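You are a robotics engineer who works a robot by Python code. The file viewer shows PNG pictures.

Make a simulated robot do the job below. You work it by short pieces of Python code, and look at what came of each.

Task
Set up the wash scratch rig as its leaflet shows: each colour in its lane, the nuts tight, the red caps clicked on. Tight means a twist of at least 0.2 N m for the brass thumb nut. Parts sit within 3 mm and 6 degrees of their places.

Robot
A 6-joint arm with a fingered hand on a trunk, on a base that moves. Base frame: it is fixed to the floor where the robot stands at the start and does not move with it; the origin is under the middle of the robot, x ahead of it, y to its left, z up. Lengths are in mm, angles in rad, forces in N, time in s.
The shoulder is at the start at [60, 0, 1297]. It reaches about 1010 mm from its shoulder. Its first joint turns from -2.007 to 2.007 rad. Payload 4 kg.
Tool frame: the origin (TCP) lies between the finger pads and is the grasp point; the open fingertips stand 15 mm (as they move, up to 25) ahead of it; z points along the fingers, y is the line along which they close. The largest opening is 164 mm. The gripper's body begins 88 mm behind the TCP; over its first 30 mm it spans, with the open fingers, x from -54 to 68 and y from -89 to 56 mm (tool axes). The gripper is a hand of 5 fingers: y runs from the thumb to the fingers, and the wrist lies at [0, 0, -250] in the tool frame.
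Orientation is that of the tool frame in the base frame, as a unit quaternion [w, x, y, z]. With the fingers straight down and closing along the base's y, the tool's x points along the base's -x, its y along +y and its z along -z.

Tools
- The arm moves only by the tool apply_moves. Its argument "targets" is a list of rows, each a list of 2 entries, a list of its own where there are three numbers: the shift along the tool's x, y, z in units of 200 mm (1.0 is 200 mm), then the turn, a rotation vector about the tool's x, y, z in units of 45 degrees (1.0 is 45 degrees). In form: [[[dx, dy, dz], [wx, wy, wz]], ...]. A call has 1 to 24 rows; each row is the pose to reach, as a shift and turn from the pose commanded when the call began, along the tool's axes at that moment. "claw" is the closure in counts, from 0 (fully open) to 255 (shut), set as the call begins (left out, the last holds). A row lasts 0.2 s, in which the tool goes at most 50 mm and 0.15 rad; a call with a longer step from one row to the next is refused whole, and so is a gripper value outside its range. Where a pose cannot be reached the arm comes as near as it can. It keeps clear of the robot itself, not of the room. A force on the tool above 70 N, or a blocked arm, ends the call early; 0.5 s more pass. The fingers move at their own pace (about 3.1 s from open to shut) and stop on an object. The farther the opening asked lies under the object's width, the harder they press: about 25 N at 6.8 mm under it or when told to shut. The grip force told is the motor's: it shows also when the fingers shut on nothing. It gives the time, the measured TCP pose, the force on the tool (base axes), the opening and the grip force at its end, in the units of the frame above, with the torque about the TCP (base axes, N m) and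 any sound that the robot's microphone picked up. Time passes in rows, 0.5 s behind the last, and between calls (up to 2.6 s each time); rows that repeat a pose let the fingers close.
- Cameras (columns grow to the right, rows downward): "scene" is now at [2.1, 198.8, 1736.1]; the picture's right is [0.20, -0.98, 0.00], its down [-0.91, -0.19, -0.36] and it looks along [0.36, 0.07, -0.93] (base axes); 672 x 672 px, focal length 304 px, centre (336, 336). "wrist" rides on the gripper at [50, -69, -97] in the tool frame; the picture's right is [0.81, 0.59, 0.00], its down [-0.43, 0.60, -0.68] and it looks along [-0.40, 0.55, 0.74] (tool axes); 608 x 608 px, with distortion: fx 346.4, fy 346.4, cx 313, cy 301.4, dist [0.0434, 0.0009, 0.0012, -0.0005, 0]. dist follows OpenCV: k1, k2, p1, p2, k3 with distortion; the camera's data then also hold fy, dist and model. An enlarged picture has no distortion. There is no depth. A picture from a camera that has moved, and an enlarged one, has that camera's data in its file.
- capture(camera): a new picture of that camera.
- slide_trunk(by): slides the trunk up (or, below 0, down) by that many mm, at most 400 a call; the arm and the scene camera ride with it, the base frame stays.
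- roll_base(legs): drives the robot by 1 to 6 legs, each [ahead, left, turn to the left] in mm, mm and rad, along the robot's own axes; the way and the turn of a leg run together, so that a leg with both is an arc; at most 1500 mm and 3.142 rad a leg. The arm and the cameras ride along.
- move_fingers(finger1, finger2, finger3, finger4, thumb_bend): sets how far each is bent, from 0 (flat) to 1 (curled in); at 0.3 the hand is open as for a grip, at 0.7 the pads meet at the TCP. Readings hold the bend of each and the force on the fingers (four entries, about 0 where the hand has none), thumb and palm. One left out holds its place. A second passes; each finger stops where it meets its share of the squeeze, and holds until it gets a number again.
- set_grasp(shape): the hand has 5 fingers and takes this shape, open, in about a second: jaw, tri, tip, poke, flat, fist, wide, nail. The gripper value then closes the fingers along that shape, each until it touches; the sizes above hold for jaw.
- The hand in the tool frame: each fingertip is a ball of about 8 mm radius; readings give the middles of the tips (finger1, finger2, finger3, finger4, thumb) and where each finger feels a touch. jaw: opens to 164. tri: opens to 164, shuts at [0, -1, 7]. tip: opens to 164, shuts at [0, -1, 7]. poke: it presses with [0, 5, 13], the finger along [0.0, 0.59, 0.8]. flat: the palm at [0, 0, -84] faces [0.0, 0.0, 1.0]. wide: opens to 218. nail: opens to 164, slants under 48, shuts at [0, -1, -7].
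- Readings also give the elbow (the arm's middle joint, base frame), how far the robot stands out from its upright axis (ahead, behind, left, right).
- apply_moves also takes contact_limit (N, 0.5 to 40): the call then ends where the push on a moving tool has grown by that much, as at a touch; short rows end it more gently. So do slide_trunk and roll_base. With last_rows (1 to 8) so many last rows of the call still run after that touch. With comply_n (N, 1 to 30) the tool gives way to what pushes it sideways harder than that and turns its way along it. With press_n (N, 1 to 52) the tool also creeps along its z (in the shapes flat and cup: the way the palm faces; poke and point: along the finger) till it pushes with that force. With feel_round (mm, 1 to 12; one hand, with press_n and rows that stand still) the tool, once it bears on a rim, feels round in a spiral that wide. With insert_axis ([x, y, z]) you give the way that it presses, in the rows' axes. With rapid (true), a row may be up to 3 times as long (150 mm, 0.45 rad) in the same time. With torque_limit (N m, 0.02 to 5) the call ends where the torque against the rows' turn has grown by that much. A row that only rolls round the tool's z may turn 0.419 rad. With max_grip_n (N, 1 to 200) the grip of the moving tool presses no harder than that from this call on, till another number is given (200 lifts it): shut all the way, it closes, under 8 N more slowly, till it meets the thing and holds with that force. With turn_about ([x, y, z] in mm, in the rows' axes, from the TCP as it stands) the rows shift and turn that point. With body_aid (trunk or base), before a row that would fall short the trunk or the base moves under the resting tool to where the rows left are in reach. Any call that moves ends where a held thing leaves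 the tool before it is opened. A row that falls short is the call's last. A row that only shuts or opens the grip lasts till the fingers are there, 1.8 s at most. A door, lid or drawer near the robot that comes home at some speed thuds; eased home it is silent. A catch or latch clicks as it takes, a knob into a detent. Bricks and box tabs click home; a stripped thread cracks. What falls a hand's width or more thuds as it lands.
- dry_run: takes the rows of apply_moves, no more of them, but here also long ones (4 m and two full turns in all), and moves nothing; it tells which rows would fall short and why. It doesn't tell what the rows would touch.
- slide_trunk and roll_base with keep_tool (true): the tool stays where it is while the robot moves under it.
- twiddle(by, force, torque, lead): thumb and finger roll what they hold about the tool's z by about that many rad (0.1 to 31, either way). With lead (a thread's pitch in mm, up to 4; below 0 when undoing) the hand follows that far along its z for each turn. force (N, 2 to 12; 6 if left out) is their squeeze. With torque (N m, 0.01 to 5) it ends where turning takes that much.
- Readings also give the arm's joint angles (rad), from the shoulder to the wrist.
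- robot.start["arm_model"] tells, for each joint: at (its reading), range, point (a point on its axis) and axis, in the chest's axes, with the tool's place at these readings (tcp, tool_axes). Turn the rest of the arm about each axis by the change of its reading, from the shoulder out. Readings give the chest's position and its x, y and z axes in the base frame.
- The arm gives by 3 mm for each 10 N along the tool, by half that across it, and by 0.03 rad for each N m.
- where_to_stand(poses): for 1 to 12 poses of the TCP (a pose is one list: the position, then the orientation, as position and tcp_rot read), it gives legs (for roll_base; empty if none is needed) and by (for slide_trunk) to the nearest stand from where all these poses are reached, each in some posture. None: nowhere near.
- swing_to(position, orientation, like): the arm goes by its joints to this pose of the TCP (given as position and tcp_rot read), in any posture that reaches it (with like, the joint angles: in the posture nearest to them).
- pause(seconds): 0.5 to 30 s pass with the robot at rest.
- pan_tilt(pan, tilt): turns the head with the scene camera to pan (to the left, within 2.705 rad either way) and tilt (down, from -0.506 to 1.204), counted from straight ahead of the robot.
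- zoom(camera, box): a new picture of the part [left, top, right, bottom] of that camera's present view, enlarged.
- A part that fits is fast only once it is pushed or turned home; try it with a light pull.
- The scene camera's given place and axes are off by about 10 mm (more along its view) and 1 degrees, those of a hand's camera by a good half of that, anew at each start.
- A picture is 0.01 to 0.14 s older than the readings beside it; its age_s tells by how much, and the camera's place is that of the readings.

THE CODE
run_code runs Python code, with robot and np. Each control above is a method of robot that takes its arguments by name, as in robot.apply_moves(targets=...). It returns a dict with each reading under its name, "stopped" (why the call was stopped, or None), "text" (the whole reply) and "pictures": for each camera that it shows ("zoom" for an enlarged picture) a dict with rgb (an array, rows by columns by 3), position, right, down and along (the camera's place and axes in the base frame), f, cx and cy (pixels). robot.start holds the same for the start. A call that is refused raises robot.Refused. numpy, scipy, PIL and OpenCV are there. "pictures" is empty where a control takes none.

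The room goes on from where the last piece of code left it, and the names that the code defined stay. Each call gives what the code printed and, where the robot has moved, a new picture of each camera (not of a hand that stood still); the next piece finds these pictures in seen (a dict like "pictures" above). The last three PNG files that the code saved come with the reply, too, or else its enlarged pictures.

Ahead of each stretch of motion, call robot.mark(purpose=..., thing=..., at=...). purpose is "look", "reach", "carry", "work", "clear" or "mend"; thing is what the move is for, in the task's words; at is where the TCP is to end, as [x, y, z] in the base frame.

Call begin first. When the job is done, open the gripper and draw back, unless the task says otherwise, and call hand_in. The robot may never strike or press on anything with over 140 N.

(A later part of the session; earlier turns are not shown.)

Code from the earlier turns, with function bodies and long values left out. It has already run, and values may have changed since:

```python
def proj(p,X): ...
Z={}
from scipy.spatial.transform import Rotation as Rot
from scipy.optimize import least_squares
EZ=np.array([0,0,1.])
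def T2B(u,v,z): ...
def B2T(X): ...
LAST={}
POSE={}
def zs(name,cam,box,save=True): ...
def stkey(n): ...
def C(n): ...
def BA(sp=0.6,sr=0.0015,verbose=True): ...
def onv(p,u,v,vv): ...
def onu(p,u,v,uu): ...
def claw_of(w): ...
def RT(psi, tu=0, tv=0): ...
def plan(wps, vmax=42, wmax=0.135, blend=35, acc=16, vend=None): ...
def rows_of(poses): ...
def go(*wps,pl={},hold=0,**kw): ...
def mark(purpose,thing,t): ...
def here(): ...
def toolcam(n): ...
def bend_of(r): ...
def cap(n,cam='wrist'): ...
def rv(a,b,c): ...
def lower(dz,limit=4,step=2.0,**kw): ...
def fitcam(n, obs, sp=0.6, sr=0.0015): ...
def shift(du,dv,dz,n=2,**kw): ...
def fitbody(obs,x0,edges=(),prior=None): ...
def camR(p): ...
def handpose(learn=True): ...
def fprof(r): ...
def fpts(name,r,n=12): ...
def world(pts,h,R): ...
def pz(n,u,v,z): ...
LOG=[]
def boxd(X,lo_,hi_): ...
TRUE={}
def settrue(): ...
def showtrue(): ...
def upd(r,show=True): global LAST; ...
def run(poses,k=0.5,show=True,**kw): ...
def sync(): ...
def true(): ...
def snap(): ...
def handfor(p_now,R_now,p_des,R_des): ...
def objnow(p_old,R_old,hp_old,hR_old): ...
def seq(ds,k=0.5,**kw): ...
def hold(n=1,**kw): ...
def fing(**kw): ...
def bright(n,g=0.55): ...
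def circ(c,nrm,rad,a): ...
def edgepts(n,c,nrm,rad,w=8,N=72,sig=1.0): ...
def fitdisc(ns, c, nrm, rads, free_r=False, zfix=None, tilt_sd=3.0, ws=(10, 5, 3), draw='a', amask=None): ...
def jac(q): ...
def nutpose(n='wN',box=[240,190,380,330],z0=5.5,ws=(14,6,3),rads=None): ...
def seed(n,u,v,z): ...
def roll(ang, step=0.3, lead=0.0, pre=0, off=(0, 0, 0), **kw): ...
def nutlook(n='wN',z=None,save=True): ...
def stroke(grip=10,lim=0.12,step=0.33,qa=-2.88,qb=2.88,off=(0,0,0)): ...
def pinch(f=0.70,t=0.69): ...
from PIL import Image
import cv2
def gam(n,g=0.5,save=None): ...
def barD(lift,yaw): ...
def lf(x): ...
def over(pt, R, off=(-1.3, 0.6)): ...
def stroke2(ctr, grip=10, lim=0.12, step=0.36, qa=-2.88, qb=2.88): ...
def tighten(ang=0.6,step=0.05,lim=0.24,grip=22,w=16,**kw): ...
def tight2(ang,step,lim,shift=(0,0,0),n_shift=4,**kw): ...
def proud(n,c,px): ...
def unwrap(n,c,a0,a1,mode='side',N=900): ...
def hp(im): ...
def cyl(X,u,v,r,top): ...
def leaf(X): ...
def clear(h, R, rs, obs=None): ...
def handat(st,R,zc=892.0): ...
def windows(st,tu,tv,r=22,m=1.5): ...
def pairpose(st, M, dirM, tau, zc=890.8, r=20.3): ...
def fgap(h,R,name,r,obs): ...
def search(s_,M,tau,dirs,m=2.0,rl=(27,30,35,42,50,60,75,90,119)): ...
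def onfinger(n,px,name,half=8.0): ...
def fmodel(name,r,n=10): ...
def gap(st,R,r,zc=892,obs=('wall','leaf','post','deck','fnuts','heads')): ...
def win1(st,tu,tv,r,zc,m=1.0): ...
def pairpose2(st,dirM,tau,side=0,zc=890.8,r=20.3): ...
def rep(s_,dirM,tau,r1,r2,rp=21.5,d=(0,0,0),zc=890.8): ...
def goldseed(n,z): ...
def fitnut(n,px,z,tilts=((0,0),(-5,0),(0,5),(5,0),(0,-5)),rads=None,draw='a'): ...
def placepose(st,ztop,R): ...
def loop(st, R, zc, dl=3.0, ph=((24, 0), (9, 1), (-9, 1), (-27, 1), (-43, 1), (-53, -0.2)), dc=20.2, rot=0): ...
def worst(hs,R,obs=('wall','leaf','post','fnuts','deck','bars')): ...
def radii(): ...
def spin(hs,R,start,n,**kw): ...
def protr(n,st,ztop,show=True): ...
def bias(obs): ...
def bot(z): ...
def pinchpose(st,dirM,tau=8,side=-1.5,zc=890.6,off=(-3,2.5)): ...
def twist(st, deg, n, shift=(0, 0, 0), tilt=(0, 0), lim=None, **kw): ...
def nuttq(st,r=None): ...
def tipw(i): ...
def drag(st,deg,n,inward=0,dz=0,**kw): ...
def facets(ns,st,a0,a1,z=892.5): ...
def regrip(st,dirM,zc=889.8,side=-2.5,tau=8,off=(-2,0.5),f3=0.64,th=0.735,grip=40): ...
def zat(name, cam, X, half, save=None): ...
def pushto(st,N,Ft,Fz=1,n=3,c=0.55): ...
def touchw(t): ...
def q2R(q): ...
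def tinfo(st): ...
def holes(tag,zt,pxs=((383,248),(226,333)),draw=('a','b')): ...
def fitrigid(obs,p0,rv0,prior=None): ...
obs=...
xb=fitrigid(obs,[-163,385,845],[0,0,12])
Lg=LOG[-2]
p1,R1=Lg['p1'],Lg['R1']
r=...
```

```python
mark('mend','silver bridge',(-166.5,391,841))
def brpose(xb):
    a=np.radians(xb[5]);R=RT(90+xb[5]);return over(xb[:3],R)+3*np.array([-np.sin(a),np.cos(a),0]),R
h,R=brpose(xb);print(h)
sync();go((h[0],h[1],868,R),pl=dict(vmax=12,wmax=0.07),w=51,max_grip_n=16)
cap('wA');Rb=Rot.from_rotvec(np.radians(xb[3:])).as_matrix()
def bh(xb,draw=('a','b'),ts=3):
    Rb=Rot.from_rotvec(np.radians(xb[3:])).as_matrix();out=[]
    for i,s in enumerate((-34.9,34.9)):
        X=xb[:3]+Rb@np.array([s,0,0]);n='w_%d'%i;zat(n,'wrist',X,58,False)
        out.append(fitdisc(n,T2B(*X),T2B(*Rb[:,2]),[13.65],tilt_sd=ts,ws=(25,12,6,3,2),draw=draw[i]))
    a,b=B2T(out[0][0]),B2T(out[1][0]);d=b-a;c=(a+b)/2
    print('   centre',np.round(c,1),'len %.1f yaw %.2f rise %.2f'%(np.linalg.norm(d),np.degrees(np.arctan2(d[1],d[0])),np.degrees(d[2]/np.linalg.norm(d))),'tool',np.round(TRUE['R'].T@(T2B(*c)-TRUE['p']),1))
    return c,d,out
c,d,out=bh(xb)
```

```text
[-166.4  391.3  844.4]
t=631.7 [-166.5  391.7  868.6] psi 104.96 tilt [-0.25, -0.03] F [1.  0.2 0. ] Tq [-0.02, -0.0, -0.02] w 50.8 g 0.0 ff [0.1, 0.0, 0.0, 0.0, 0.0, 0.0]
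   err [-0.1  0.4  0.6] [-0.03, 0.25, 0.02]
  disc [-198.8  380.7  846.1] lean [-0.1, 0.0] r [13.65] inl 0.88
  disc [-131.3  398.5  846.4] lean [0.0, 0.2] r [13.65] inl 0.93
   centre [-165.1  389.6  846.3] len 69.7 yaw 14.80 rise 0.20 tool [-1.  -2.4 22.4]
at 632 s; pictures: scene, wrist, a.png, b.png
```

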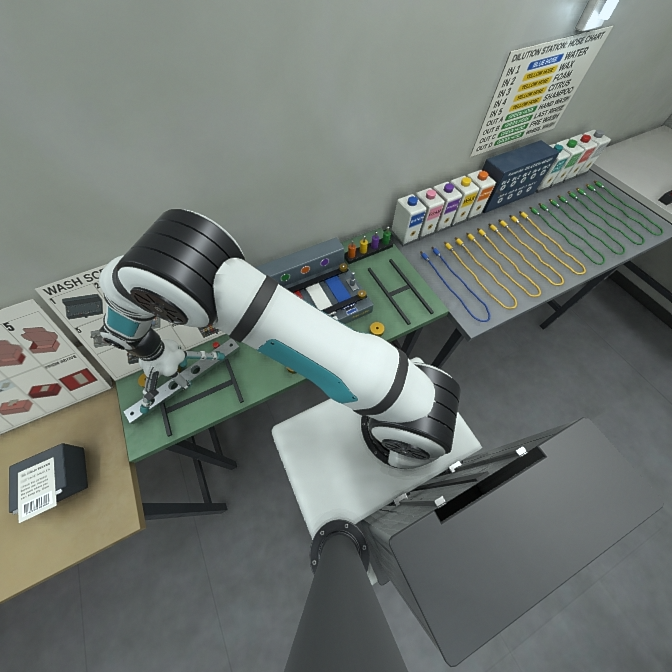

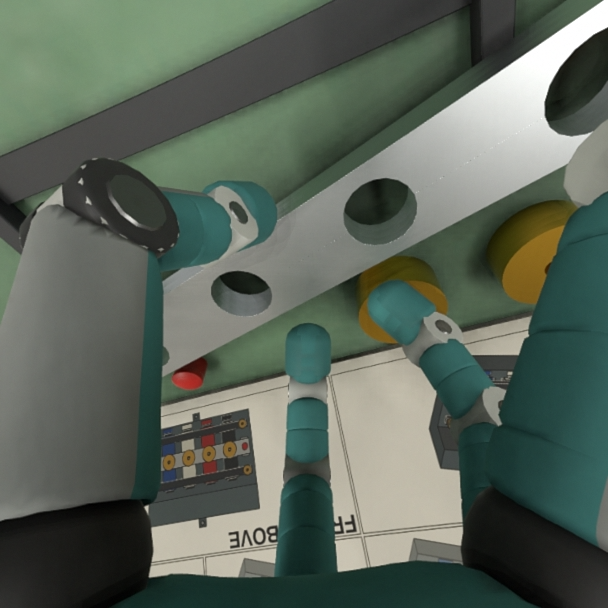

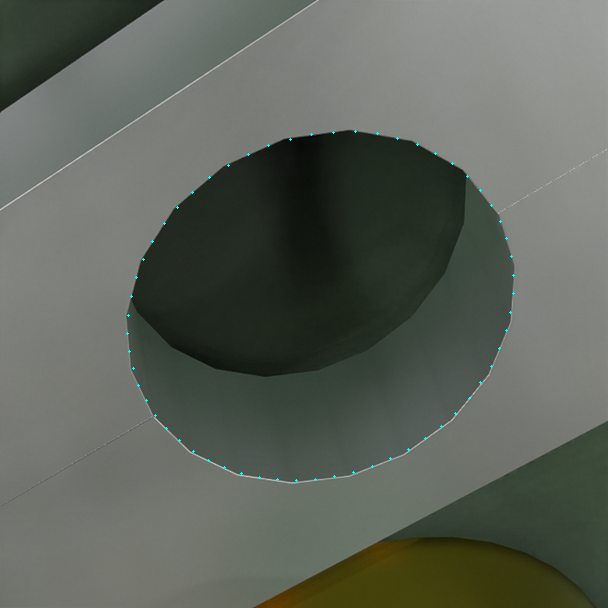

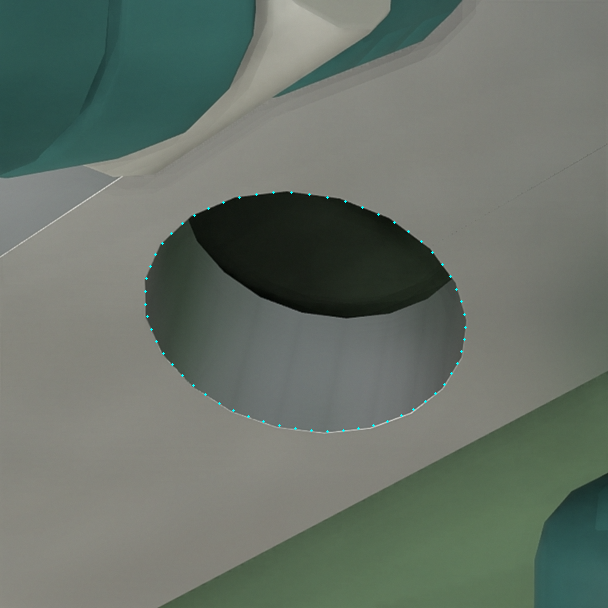

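```python
sync();seq([(0,0,-10),(0,0,-18),(0,0,-24),(0,0,-27.5)],k=0,contact_limit=5);print(LAST['fingertips'])
sync();hold(2,w=34,max_grip_n=16);print(LAST['fingertips'],LAST['bend'])
c,d,out=bh(np.r_[c[:2],845.3,0,0,14.8])
```

```text
t=633.4 [-167.5  390.   839.4] psi 105.10 tilt [-0.25, 0.03] F [-0.  -1.8  1.8] Tq [0.03, 0.04, 0.03] w 51.4 g 0.1 ff [0.0, 1.9, 0.0, 0.0, 0.1, 0.1]
   | touch: [-, [23.2, 37.4, 0.7], -, -, -]
   err [-1.  -1.8 -1.7] [0.06, -0.01, 0.14]
[[113.0, -36.7, -10.5], [20.8, 26.4, 6.3], [-19.9, 26.4, 5.7], [-113.4, -37.4, -10.9], [-0.5, -33.6, 5.9]]
t=634.9 [-165.8  389.9  840.5] psi 104.97 tilt [-0.22, -0.06] F [ 0.1  1.8 -0.1] Tq [0.02, -0.01, 0.01] w 43.4 g 16.3 ff [0.0, 7.0, 6.9, 0.1, 13.1, 0.0]
   | mean force: [0.18, 0.58, 0.1]
   | touch: [-, [15.2, 16.7, 6.7], [-14.6, 17.9, 4.7], -, [0.2, -23.4, 5.7]]
   err [ 1.7 -0.   1.1] [-0.09, -0.03, -0.13]
[[100.0, -32.8, -1.1], [14.9, 22.7, 5.8], [-14.3, 23.1, 4.7], [-100.0, -33.9, -1.5], [-0.3, -28.2, 5.7]] [0.17, 0.61, 0.61, 0.17, 0.59]
  disc [-197.1  378.5  846.9] lean [0.0, -0.2] r [13.65] inl 0.79
  disc [-129.7  396.5  847.1] lean [-0.1, 0.1] r [13.65] inl 0.93
   centre [-163.4  387.5  847. ] len 69.8 yaw 14.99 rise 0.18 tool [-1.7 -3.  -6.5]
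at 635 s; pictures: scene, wrist, a.png, b.png
```

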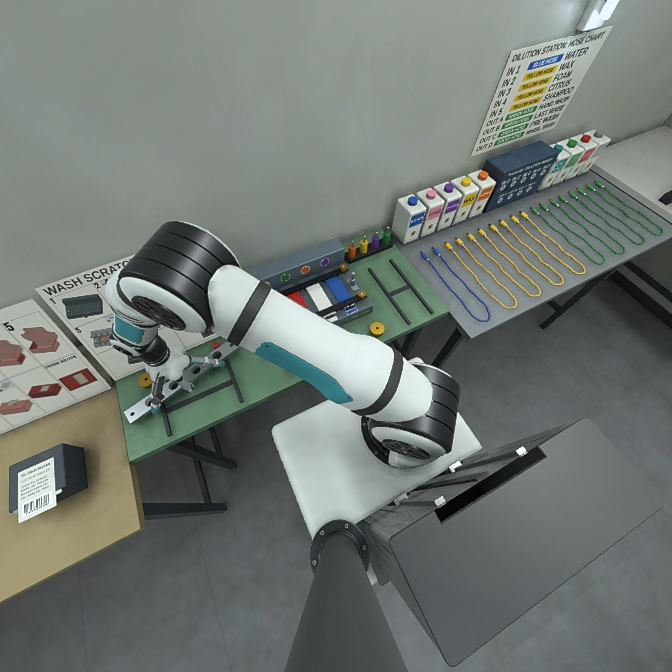

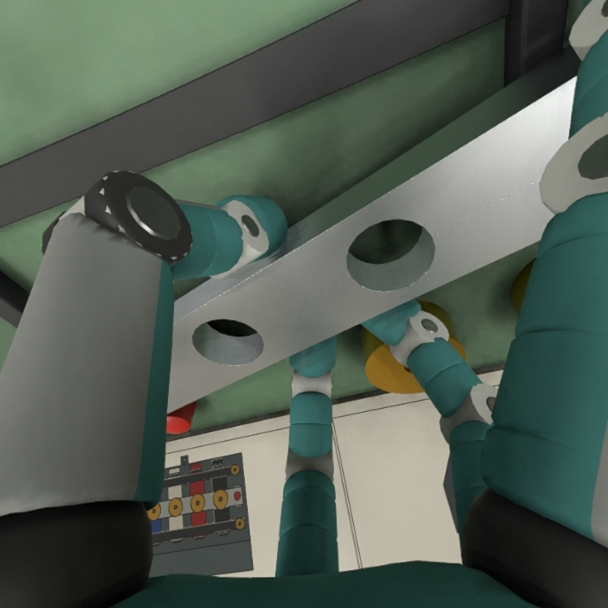

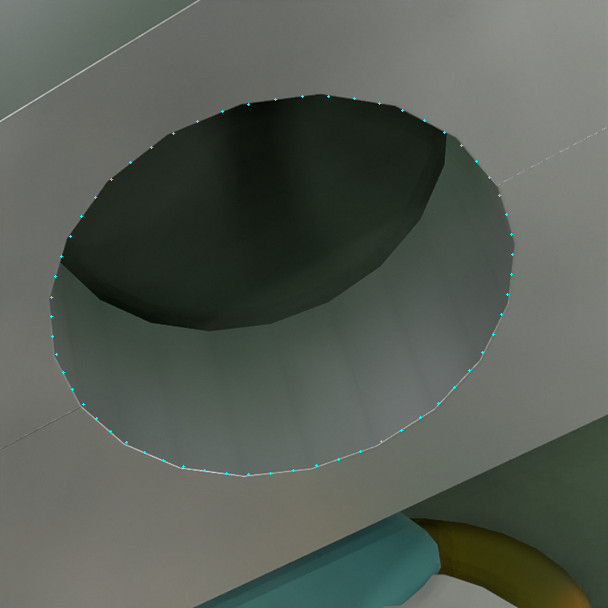

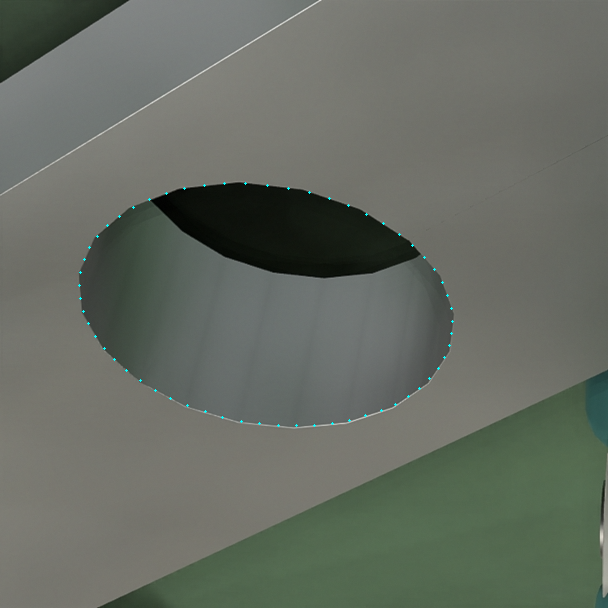

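```python
sync();seq([(0,0,2.5),(0,0,5),(0,0,7)],k=0);print(LAST['fingertips'],LAST['bend'])
c,d,out=bh(np.r_[c[:2],849,0,0,14.9],ts=8)
```

```text
t=636.0 [-168.3  389.8  847.6] psi 104.93 tilt [-0.34, -0.05] F [-0.8  0.7 -4.2] Tq [0.02, -0.02, 0.03] w 42.7 g 15.7 ff [1.3, 8.3, 8.0, 1.2, 13.8, 0.0]
   | touch: [[86.9, -23.2, -6.3], [15.2, 16.3, 6.3], [-14.1, 16.8, 6.8], [-87.4, -22.3, -5.2], [-0.3, -22.6, 6.4]]
   err [-2.5 -0.2  0. ] [0.01, 0.12, -0.03]
[[91.6, -30.8, 4.5], [14.9, 22.7, 5.8], [-14.1, 23.2, 6.0], [-89.9, -30.4, 4.4], [-0.3, -28.2, 5.7]] [0.25, 0.61, 0.61, 0.26, 0.59]
  disc [-199.6  378.2  853.6] lean [0.0, -0.2] r [13.65] inl 0.81
  disc [-132.2  396.3  853.5] lean [0.0, 0.4] r [13.65] inl 0.92
   centre [-165.9  387.2  853.5] len 69.8 yaw 15.00 rise -0.08 tool [-1.7 -3.1 -6. ]
at 636 s; pictures: scene, wrist, a.png, b.png
```

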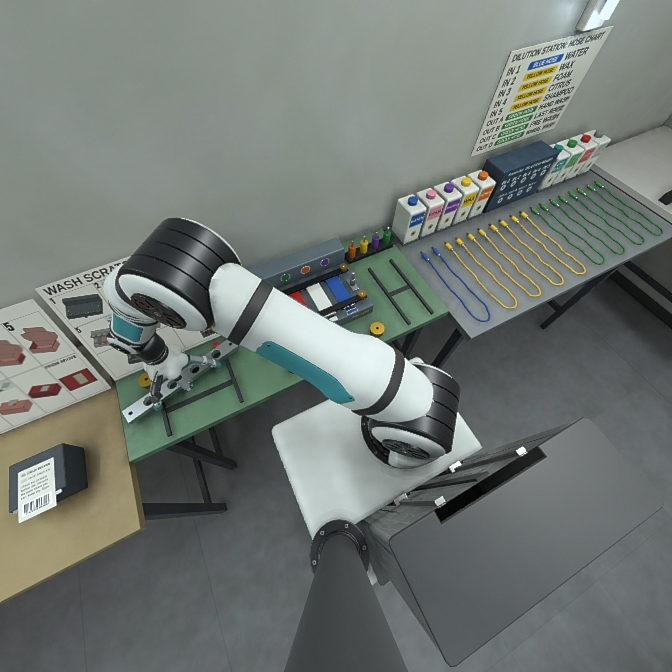

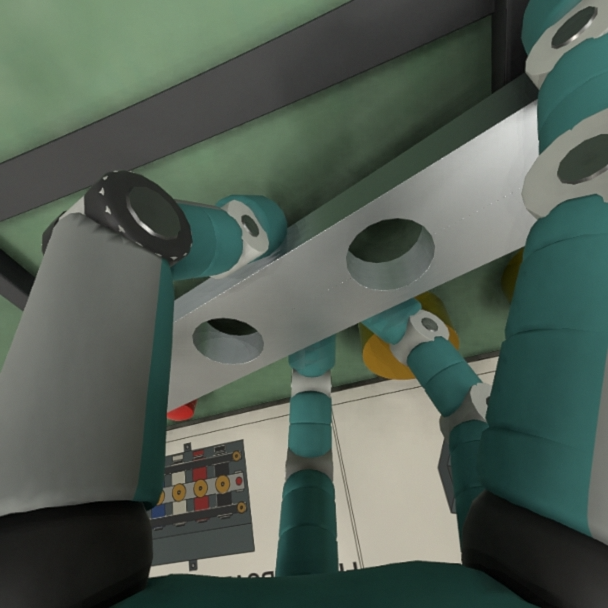

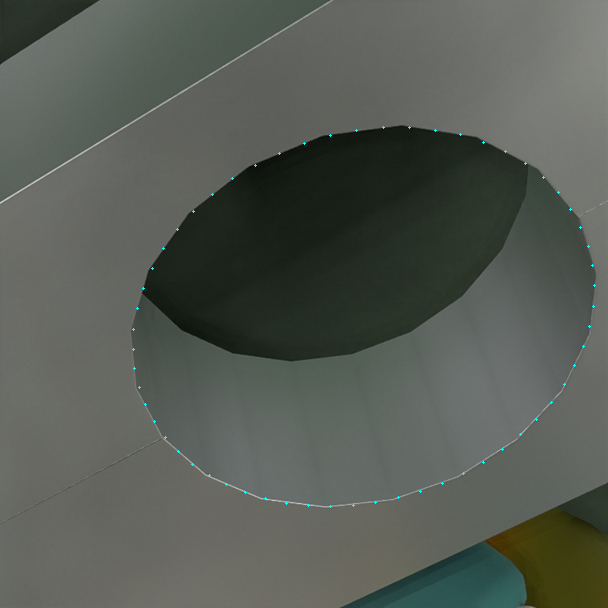

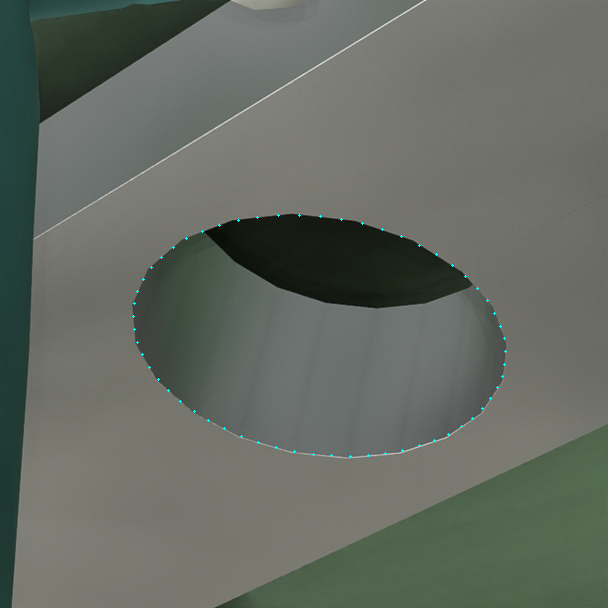

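```python
upd(robot.pause(seconds=1.0));print(LAST['fingertips'],LAST['bend'])
c,d,out=bh(np.r_[c,0,0,15.0],ts=8)
```

```text
t=637.0 [-168.3  389.6  847.4] psi 104.93 tilt [-0.33, -0.05] F [-0.2 -1.1 -5.6] Tq [0.04, 0.01, 0.01] w 42.7 g 16.1 ff [1.6, 9.1, 9.0, 1.5, 15.1, 0.0]
   | mean force: [-0.3, 0.08, -4.59]
   | touch: [[88.3, -23.3, -4.3], [14.8, 17.6, 6.1], [-15.0, 17.5, 5.7], [-87.7, -22.6, -6.5], [-0.6, -22.9, 5.9]]
[[90.4, -30.1, 4.1], [15.2, 22.5, 5.7], [-14.9, 21.8, 5.7], [-89.3, -31.0, 5.1], [-0.3, -28.2, 5.7]] [0.26, 0.61, 0.61, 0.26, 0.59]
  disc [-199.5  377.9  853.5] lean [0.2, -0.2] r [13.65] inl 0.83
  disc [-132.1  395.8  853.5] lean [0.1, 0.4] r [13.65] inl 0.93
   centre [-165.8  386.8  853.5] len 69.7 yaw 14.88 rise -0.04 tool [-1.7 -3.3 -6. ]
at 637 s; pictures: scene, wrist, a.png, b.png
```

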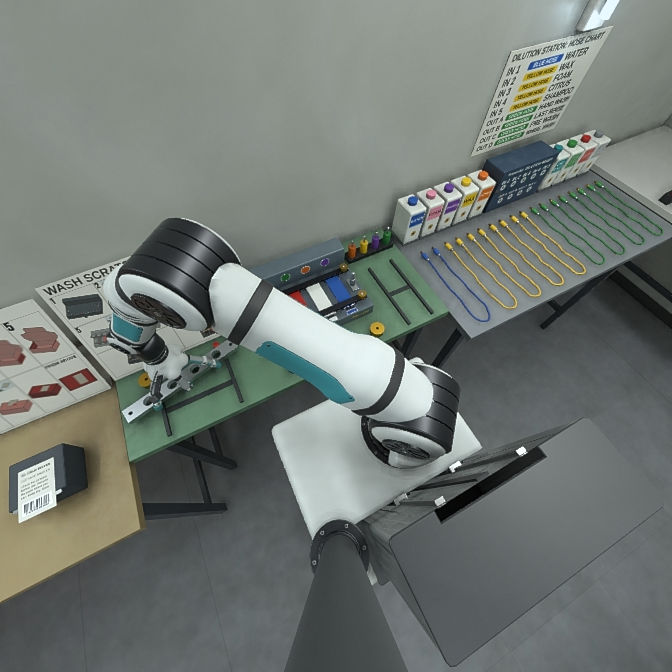

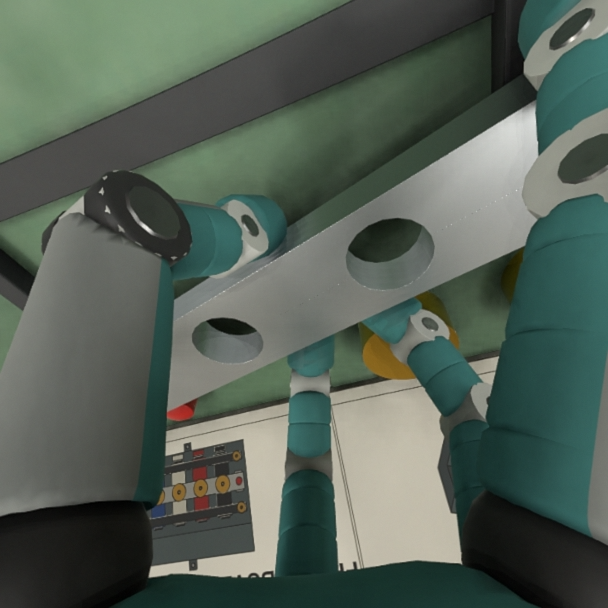

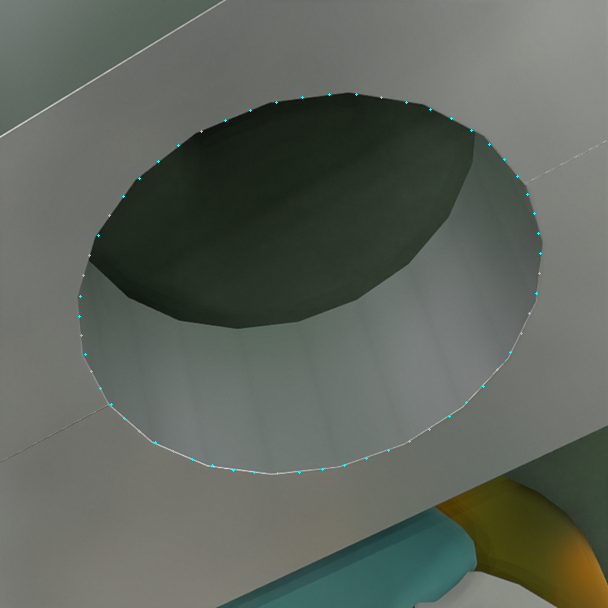

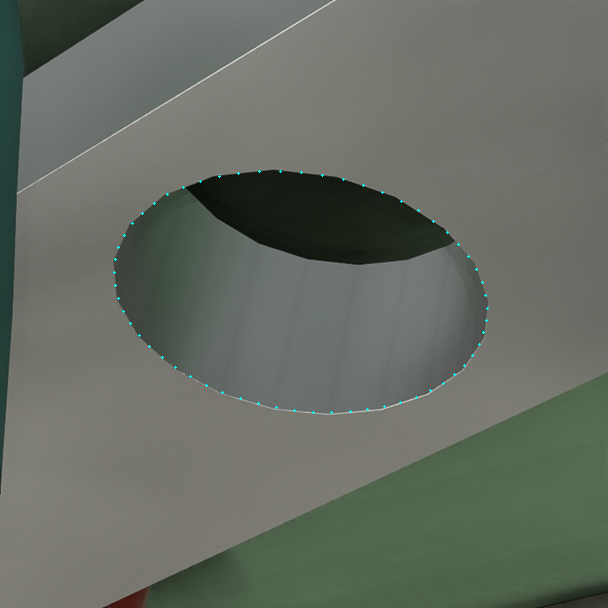

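```python
mark('carry','silver bridge',(252.5,455.2,908))
sync();go((-166,391,925,97),(-100,405,958,90.44),(200,450,958),(252.5,455.2,955),(252.5,455.2,942,90.44),pl=dict(vmax=28,wmax=0.06,acc=6,vend=5,blend=40))
print(LAST['fingertips'])
c,d,out=bh(np.r_[true()+[1.7,-3.3,6],0,0,0.4],ts=8)
zs('sA','scene',[240,250,380,390])
```

```text
t=641.8 [253.3 455.6 944.8] psi 90.59 tilt [0.16, 0.12] F [-0.   1.4 -4.9] Tq [-0.01, 0.03, 0.01] w 41.9 g 16.1 ff [1.8, 9.5, 9.1, 1.6, 15.3, 0.0]
   | touch: [[88.8, -23.1, -4.9], [16.0, 17.2, 6.3], [-15.9, 17.0, 5.3], [-87.2, -23.1, -4.0], [-0.2, -22.8, 6.4]]
   err [0.8 0.4 2.8] [0.12, -0.16, 0.15]
[[90.0, -30.8, 4.4], [16.0, 21.9, 5.7], [-15.9, 21.9, 6.4], [-89.9, -31.0, 4.9], [-0.3, -28.2, 5.7]]
  disc [220.1 451.7 950.2] lean [-0.2, 0.7] r [13.65] inl 0.89
  disc [289.9 452.6 950.5] lean [-0.3, 0.6] r [13.65] inl 0.93
   centre [255.  452.2 950.4] len 69.8 yaw 0.69 rise 0.26 tool [-1.7 -3.5 -5.6]
at 642 s; pictures: scene, wrist, a.png, b.png, sA.png
```

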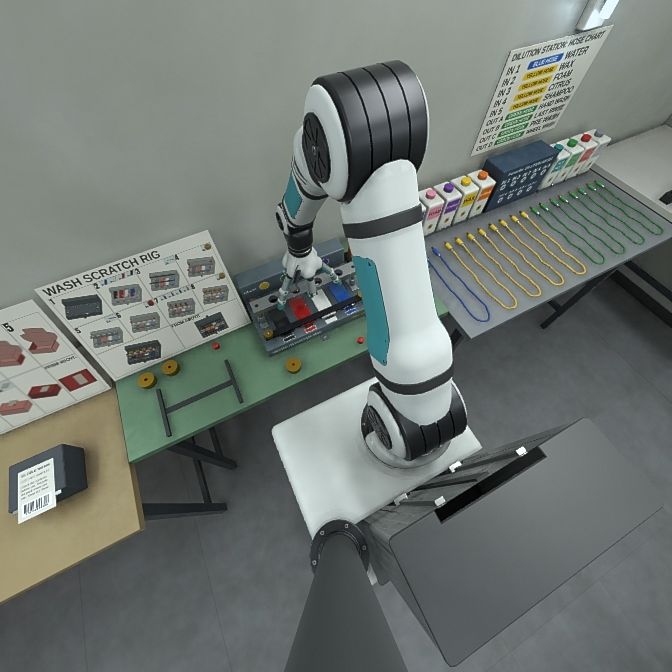

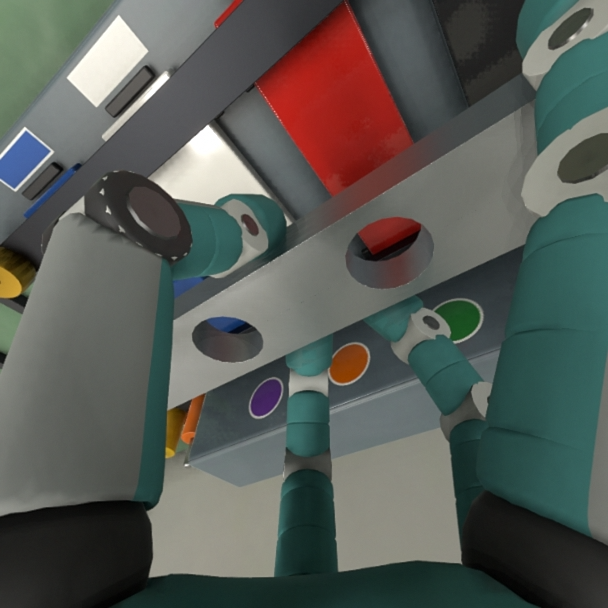

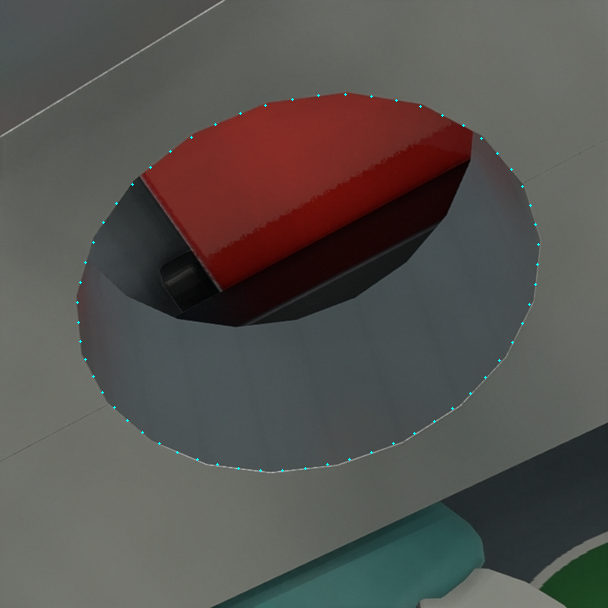

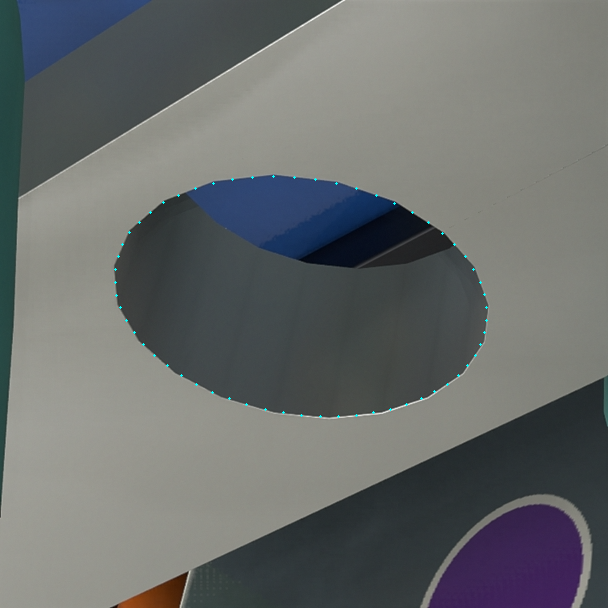

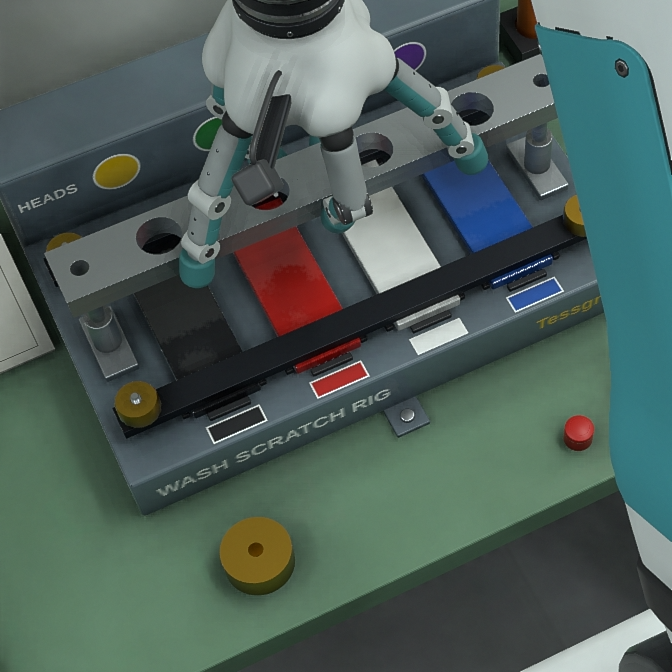

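```python
zs('s_0','scene',[236,292,292,348],False);zs('s_1','scene',[318,254,374,310],False)
ims=[]
for n,pts in (('s_0',[((99.3,450.8,897.3),8.7),((100,388.4,892.3),12.58),((100.1,450.3,949.7),5.7)]),('s_1',[((409.2,452.9,897.3),8.7),((409.3,390.5,892.3),12.58),((409.9,454.1,951.1),5.7),((359.7,453.5,950.9),13.65)])):
    im=Z[n]['rgb'].copy()
    for X,r_ in pts:
        for q in proj(C(n),circ(T2B(*X),EZ,r_,np.linspace(0,6.283,24))): cv2.circle(im,(int(round(q[0])),int(round(q[1]))),1,(0,255,255),-1)
    ims.append(im)
Image.fromarray(np.hstack(ims)).save('a.png')
```

```text
at 642 s; pictures: a.png
```

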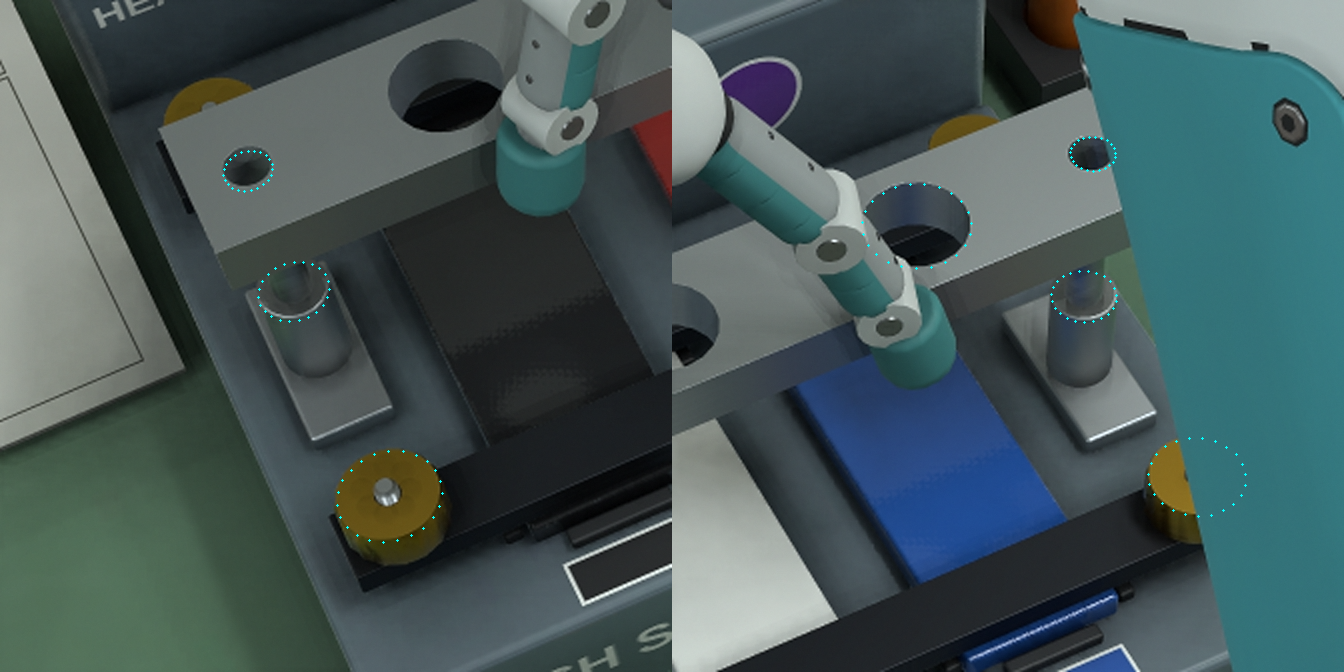

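```python
sync();p=true();R=Rot.from_rotvec(np.radians(-0.17)*EZ).as_matrix()@TRUE['R']
go((p[0]-0.7,p[1]-0.35,p[2]-6,R),(p[0]-0.7,p[1]-0.35,p[2]-20,R),pl=dict(vmax=5,blend=2),contact_limit=3,k=0);print(LAST['fingertips'])
```

```text
t=643.1 [253.2 455.  923.7] psi 90.51 tilt [0.12, 0.03] F [-1.9 -0.5 -3.4] Tq [0.03, 0.03, -0.01] w 41.9 g 15.5 ff [1.9, 9.9, 9.5, 1.6, 15.8, 0.1]
   | touch: [[88.1, -23.2, -4.8], [17.6, 17.1, 5.7], [-15.7, 17.6, 6.6], [-87.1, -22.6, -4.6], [0.2, -23.3, 5.5]]
   err [ 0.5 -0.3 -1.1] [-0.09, 0.04, 0.08]
[[90.0, -30.8, 4.4], [16.4, 22.0, 6.6], [-15.9, 21.9, 6.4], [-89.9, -31.0, 4.9], [-0.3, -28.2, 5.7]]
at 643 s; pictures: scene, wrist
```

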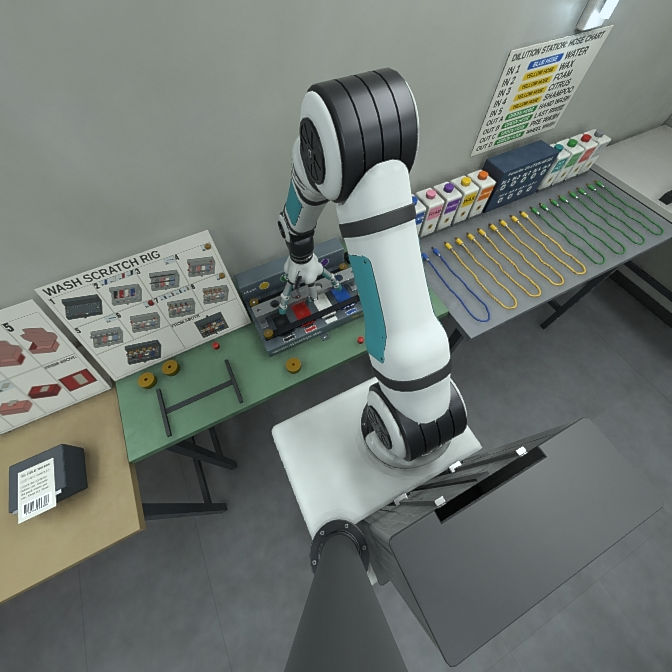

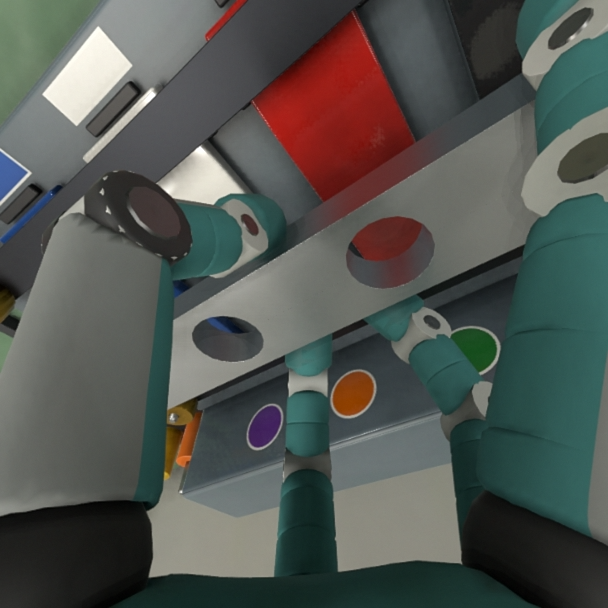

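```python
sync();seq([(-0.6,0,-5),(-0.8,0,-10),(-0.8,0,-13.5),(-0.8,0,-15.5),(-0.8,0,-17),(-0.8,0,-18)],k=0,contact_limit=5.5);print(LAST['fingertips'])
c,d,out=bh(np.r_[true()+[1.7,-3.3,6],0,0,0.4],ts=8)
```

```text
t=644.8 [253.4 454.7 909.1] psi 90.46 tilt [0.09, 0.16] F [ 0.3 -1.3 -1.4] Tq [0.05, 0.03, -0.03] w 42.2 g 15.7 ff [2.0, 9.9, 9.5, 1.9, 16.6, 0.0]
   | touch: [[87.8, -23.0, -5.1], [17.3, 16.2, 5.5], [-15.6, 16.4, 6.6], [-87.2, -22.4, -6.3], [0.0, -24.3, 6.3]]
   | stopped in row 6: the force on the tool changed by as much as was asked; the commanded pose now lies on the row's line, as far along as the tool got
[[90.0, -30.8, 4.4], [16.4, 22.0, 6.6], [-15.9, 21.9, 6.4], [-89.9, -31.0, 4.9], [-0.3, -28.2, 5.7]]
  disc [220.1 450.6 914.6] lean [0.1, 0.5] r [13.65] inl 0.85
  disc [289.9 451.1 914.7] lean [-0.1, 0.5] r [13.65] inl 0.91
   centre [255.  450.9 914.7] len 69.7 yaw 0.44 rise 0.12 tool [-1.6 -3.8 -5.6]
at 645 s; pictures: scene, wrist, a.png, b.png
```

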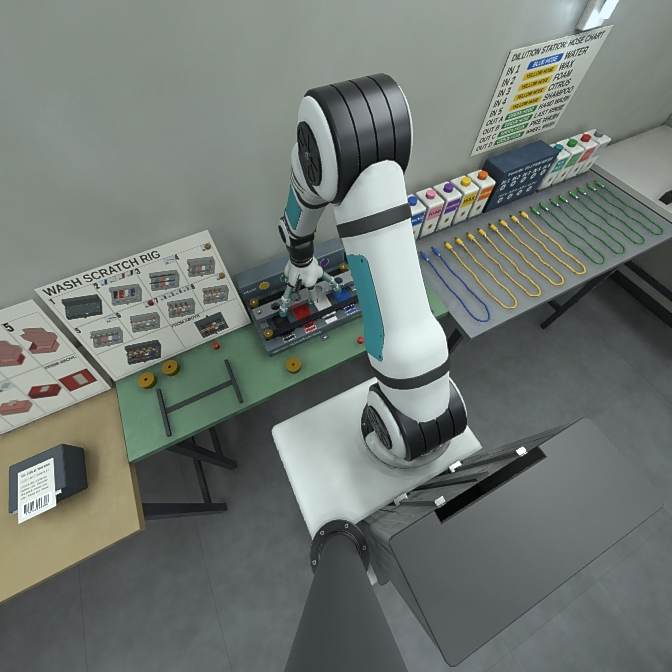

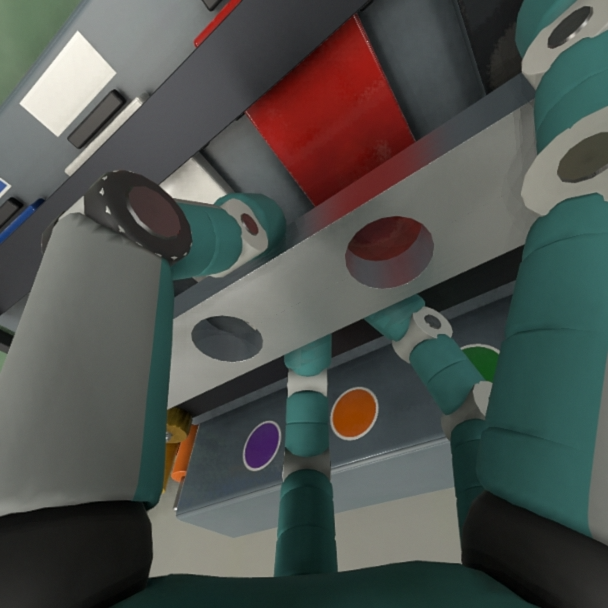

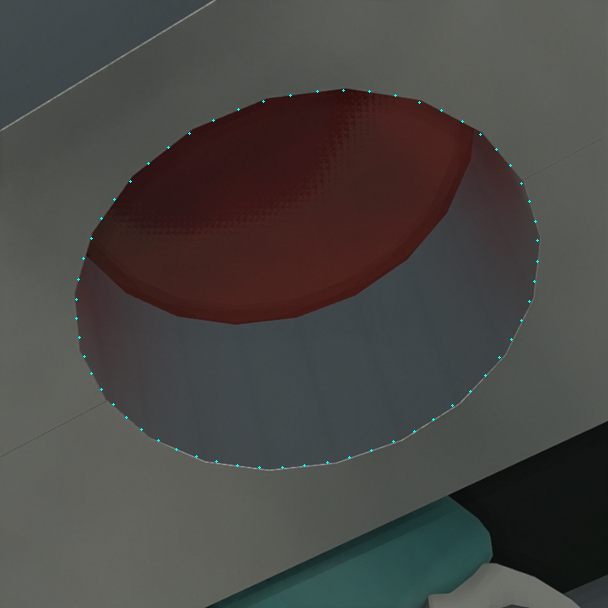

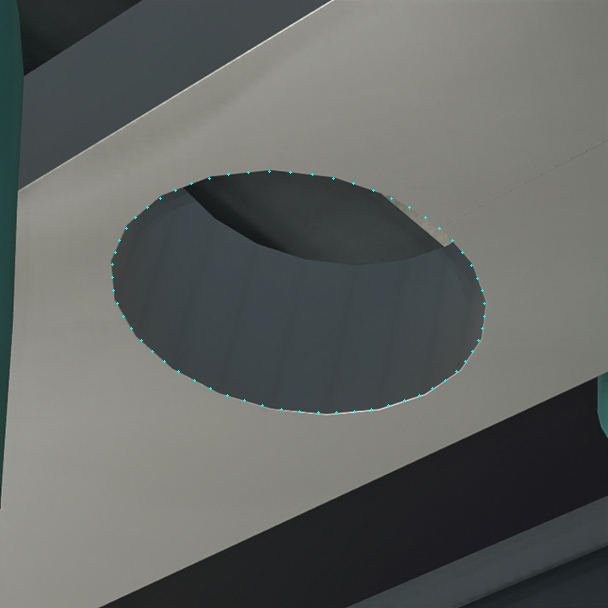

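```python
cap2=np.array([-58.3,460.0,832.8])
for tv in (0,2):
    print(tv,clear((cap2[0]-1.3,cap2[1]-1.6,837.3),RT(90,0,tv),dict(f1=119,f2=21.5,f3=21.5,f4=119,th=21.5),['leaf','deck']))
mark('clear','silver bridge',(253,452,965))
sync();p=true();hold(1,w=51)
go((p[0],p[1],p[2]+38),(215,448,968),pl=dict(vmax=30,vend=30,blend=20))
mark('reach','red cap (left)',(-59.6,458.5,837.5))
go((20,448,962),(-59.6,452,905),(-59.6,458.5,862,90,0,1),pl=dict(acc=30,vend=10,blend=45),w=28)
print(LAST['fingertips'])
```

```text
0 {'leaf': (-0.9, 'f2'), 'deck': (12.4, 'f4')}
2 {'leaf': (-0.1, 'f2'), 'deck': (12.4, 'f4')}
t=646.3 [253.5 455.  909.1] psi 90.47 tilt [0.12, 0.14] F [ 1.  -0.3  0. ] Tq [0.03, -0.0, -0.03] w 49.7 g 0.1 ff [0.6, 0.0, 0.0, 1.0, 0.0, 0.1]
   | mean force: [-1.04, -0.9, -0.49]
   | touch: [[86.8, -22.7, -5.9], -, -, [-87.8, -23.1, -6.0], -]
   err [0.1 0.2 0. ] [-0.02, -0.03, 0.01]
t=647.6 [213.6 448.1 970.7] psi 90.50 tilt [0.35, 0.12] F [-0.3  0.1  0.4] Tq [0.03, -0.05, 0.01] w 51.1 g 0.2 ff [0.1, 0.0, 0.0, 0.0, 0.1, 0.1]
   err [-1.4  0.1  2.7] [-0.02, -0.24, 0.04]
t=650.1 [-59.3 460.2 859.9] psi 89.76 tilt [0.15, 0.84] F [ 0.5 -0.2 -0.1] Tq [-0.02, -0.03, 0.02] w 27.1 g 0.1 ff [0.0, 0.1, 0.1, 0.0, 0.0, 0.0]
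   err [ 0.3  1.7 -2.1] [-0.16, -0.15, -0.24]
[[112.5, -35.6, -11.6], [13.4, 17.9, 7.2], [-13.4, 18.2, 6.9], [-113.1, -36.6, -11.3], [0.0, -22.4, 7.3]]
at 650 s; pictures: scene, wrist
```

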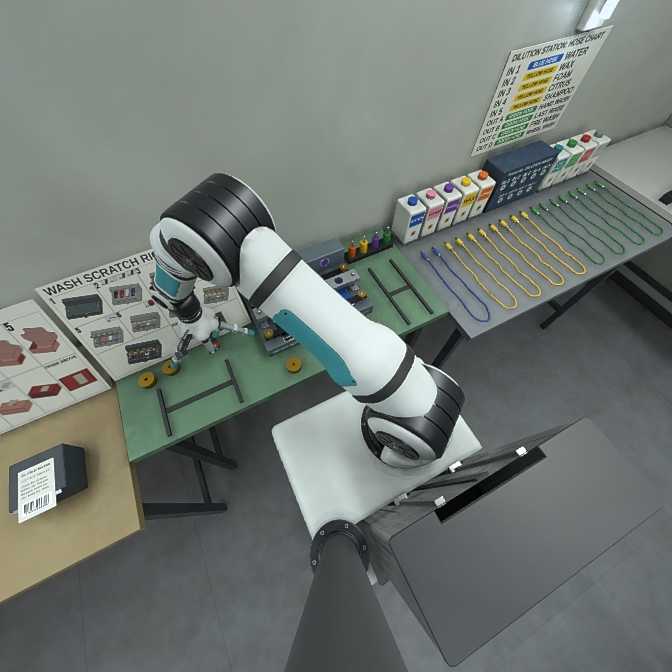

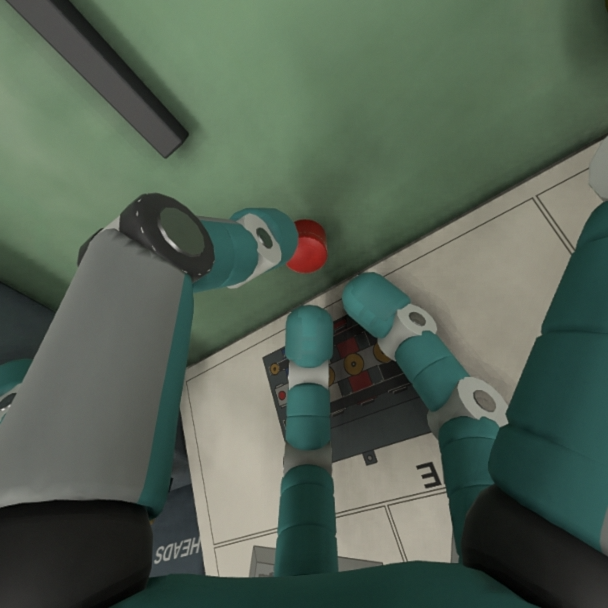

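```python
zat('w_0','wrist',cap2,45,False)
cc,nn=fitdisc('w_0',T2B(*cap2),EZ,[8.6],free_r=True,zfix=(832.8,0.3),tilt_sd=0.3,ws=(25,12,6,3),draw='a')
cap('wA');print(pz('wA',450,228,822),pz('wA',230,341,822))
zs('sA','scene',[236,280,316,360])
```

```text
disc [-57.1 460.1 832.8] lean [0.0, 2.5] r [9.49] inl 0.72
[-112.7  491.1  822. ] [ 18.9 489.8 822. ]
at 650 s; pictures: a.png, sA.png
```

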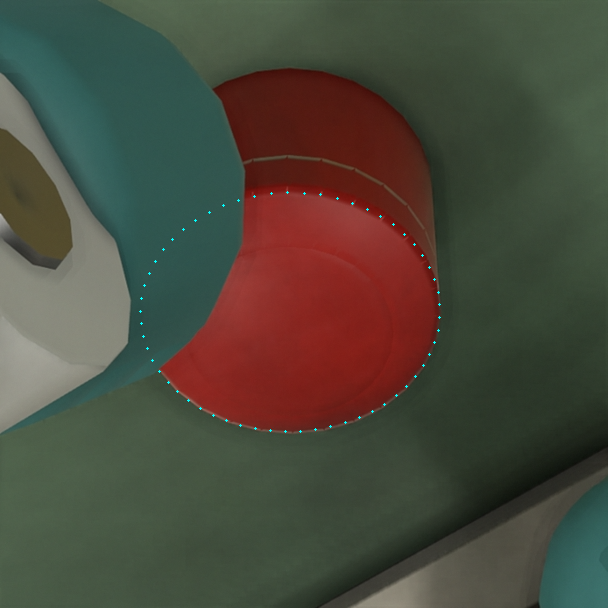

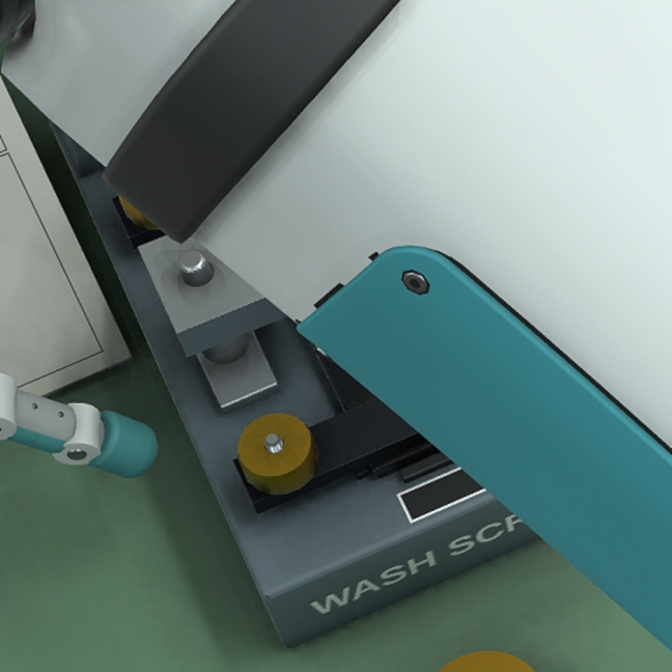

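```python
sync();go((-58.3,458.6,848),(-58.3,458.6,838.3),pl=dict(vmax=10,vend=3),contact_limit=3,k=0);print(LAST['fingertips'])
sync();hold(2,w=14,max_grip_n=10);print(LAST['fingertips'])
zat('w_0','wrist',cap2,45,False)
cc,nn=fitdisc('w_0',T2B(-57.3,459.5,832.8),EZ,[9.45],tilt_sd=3,ws=(25,12,6,3),draw='a');print(TRUE['R'].T@(cc-TRUE['p']))
```

```text
t=651.4 [-58.3 459.2 839.7] psi 89.73 tilt [0.03, 0.95] F [-0.4 -0.3  0.4] Tq [-0.01, -0.01, -0.03] w 27.1 g 0.1 ff [0.1, 0.0, 0.0, 0.0, 0.0, 0.0]
   err [-0.   0.6  1.4] [0.12, 0.12, -0.02]
[[112.5, -35.6, -11.6], [13.4, 17.9, 7.2], [-13.4, 18.2, 6.9], [-113.1, -36.6, -11.3], [0.0, -22.4, 7.3]]
t=652.9 [-58.3 459.  839.9] psi 89.74 tilt [0.01, 0.98] F [-0.4  0.8  0.4] Tq [-0.02, 0.01, 0.05] w 17.8 g 9.9 ff [0.1, 4.8, 4.9, 0.1, 7.6, 0.1]
   | mean force: [-0.12, 0.02, 0.06]
   | touch: [-, [6.1, 6.3, 5.8], [-5.2, 8.6, 5.6], -, [0.4, -9.5, 6.2]]
   err [ 0.  -0.2  0.2] [0.03, 0.02, 0.0]
[[99.8, -32.8, 0.8], [8.4, 12.0, 7.1], [-8.2, 13.1, 6.6], [-99.2, -30.8, 0.6], [0.1, -15.4, 4.8]]
  disc [-57.3 460.  833.7] lean [0.9, 0.3] r [9.45] inl 0.70
[-1.   0.9  6.2]
at 653 s; pictures: scene, wrist, a.png
```

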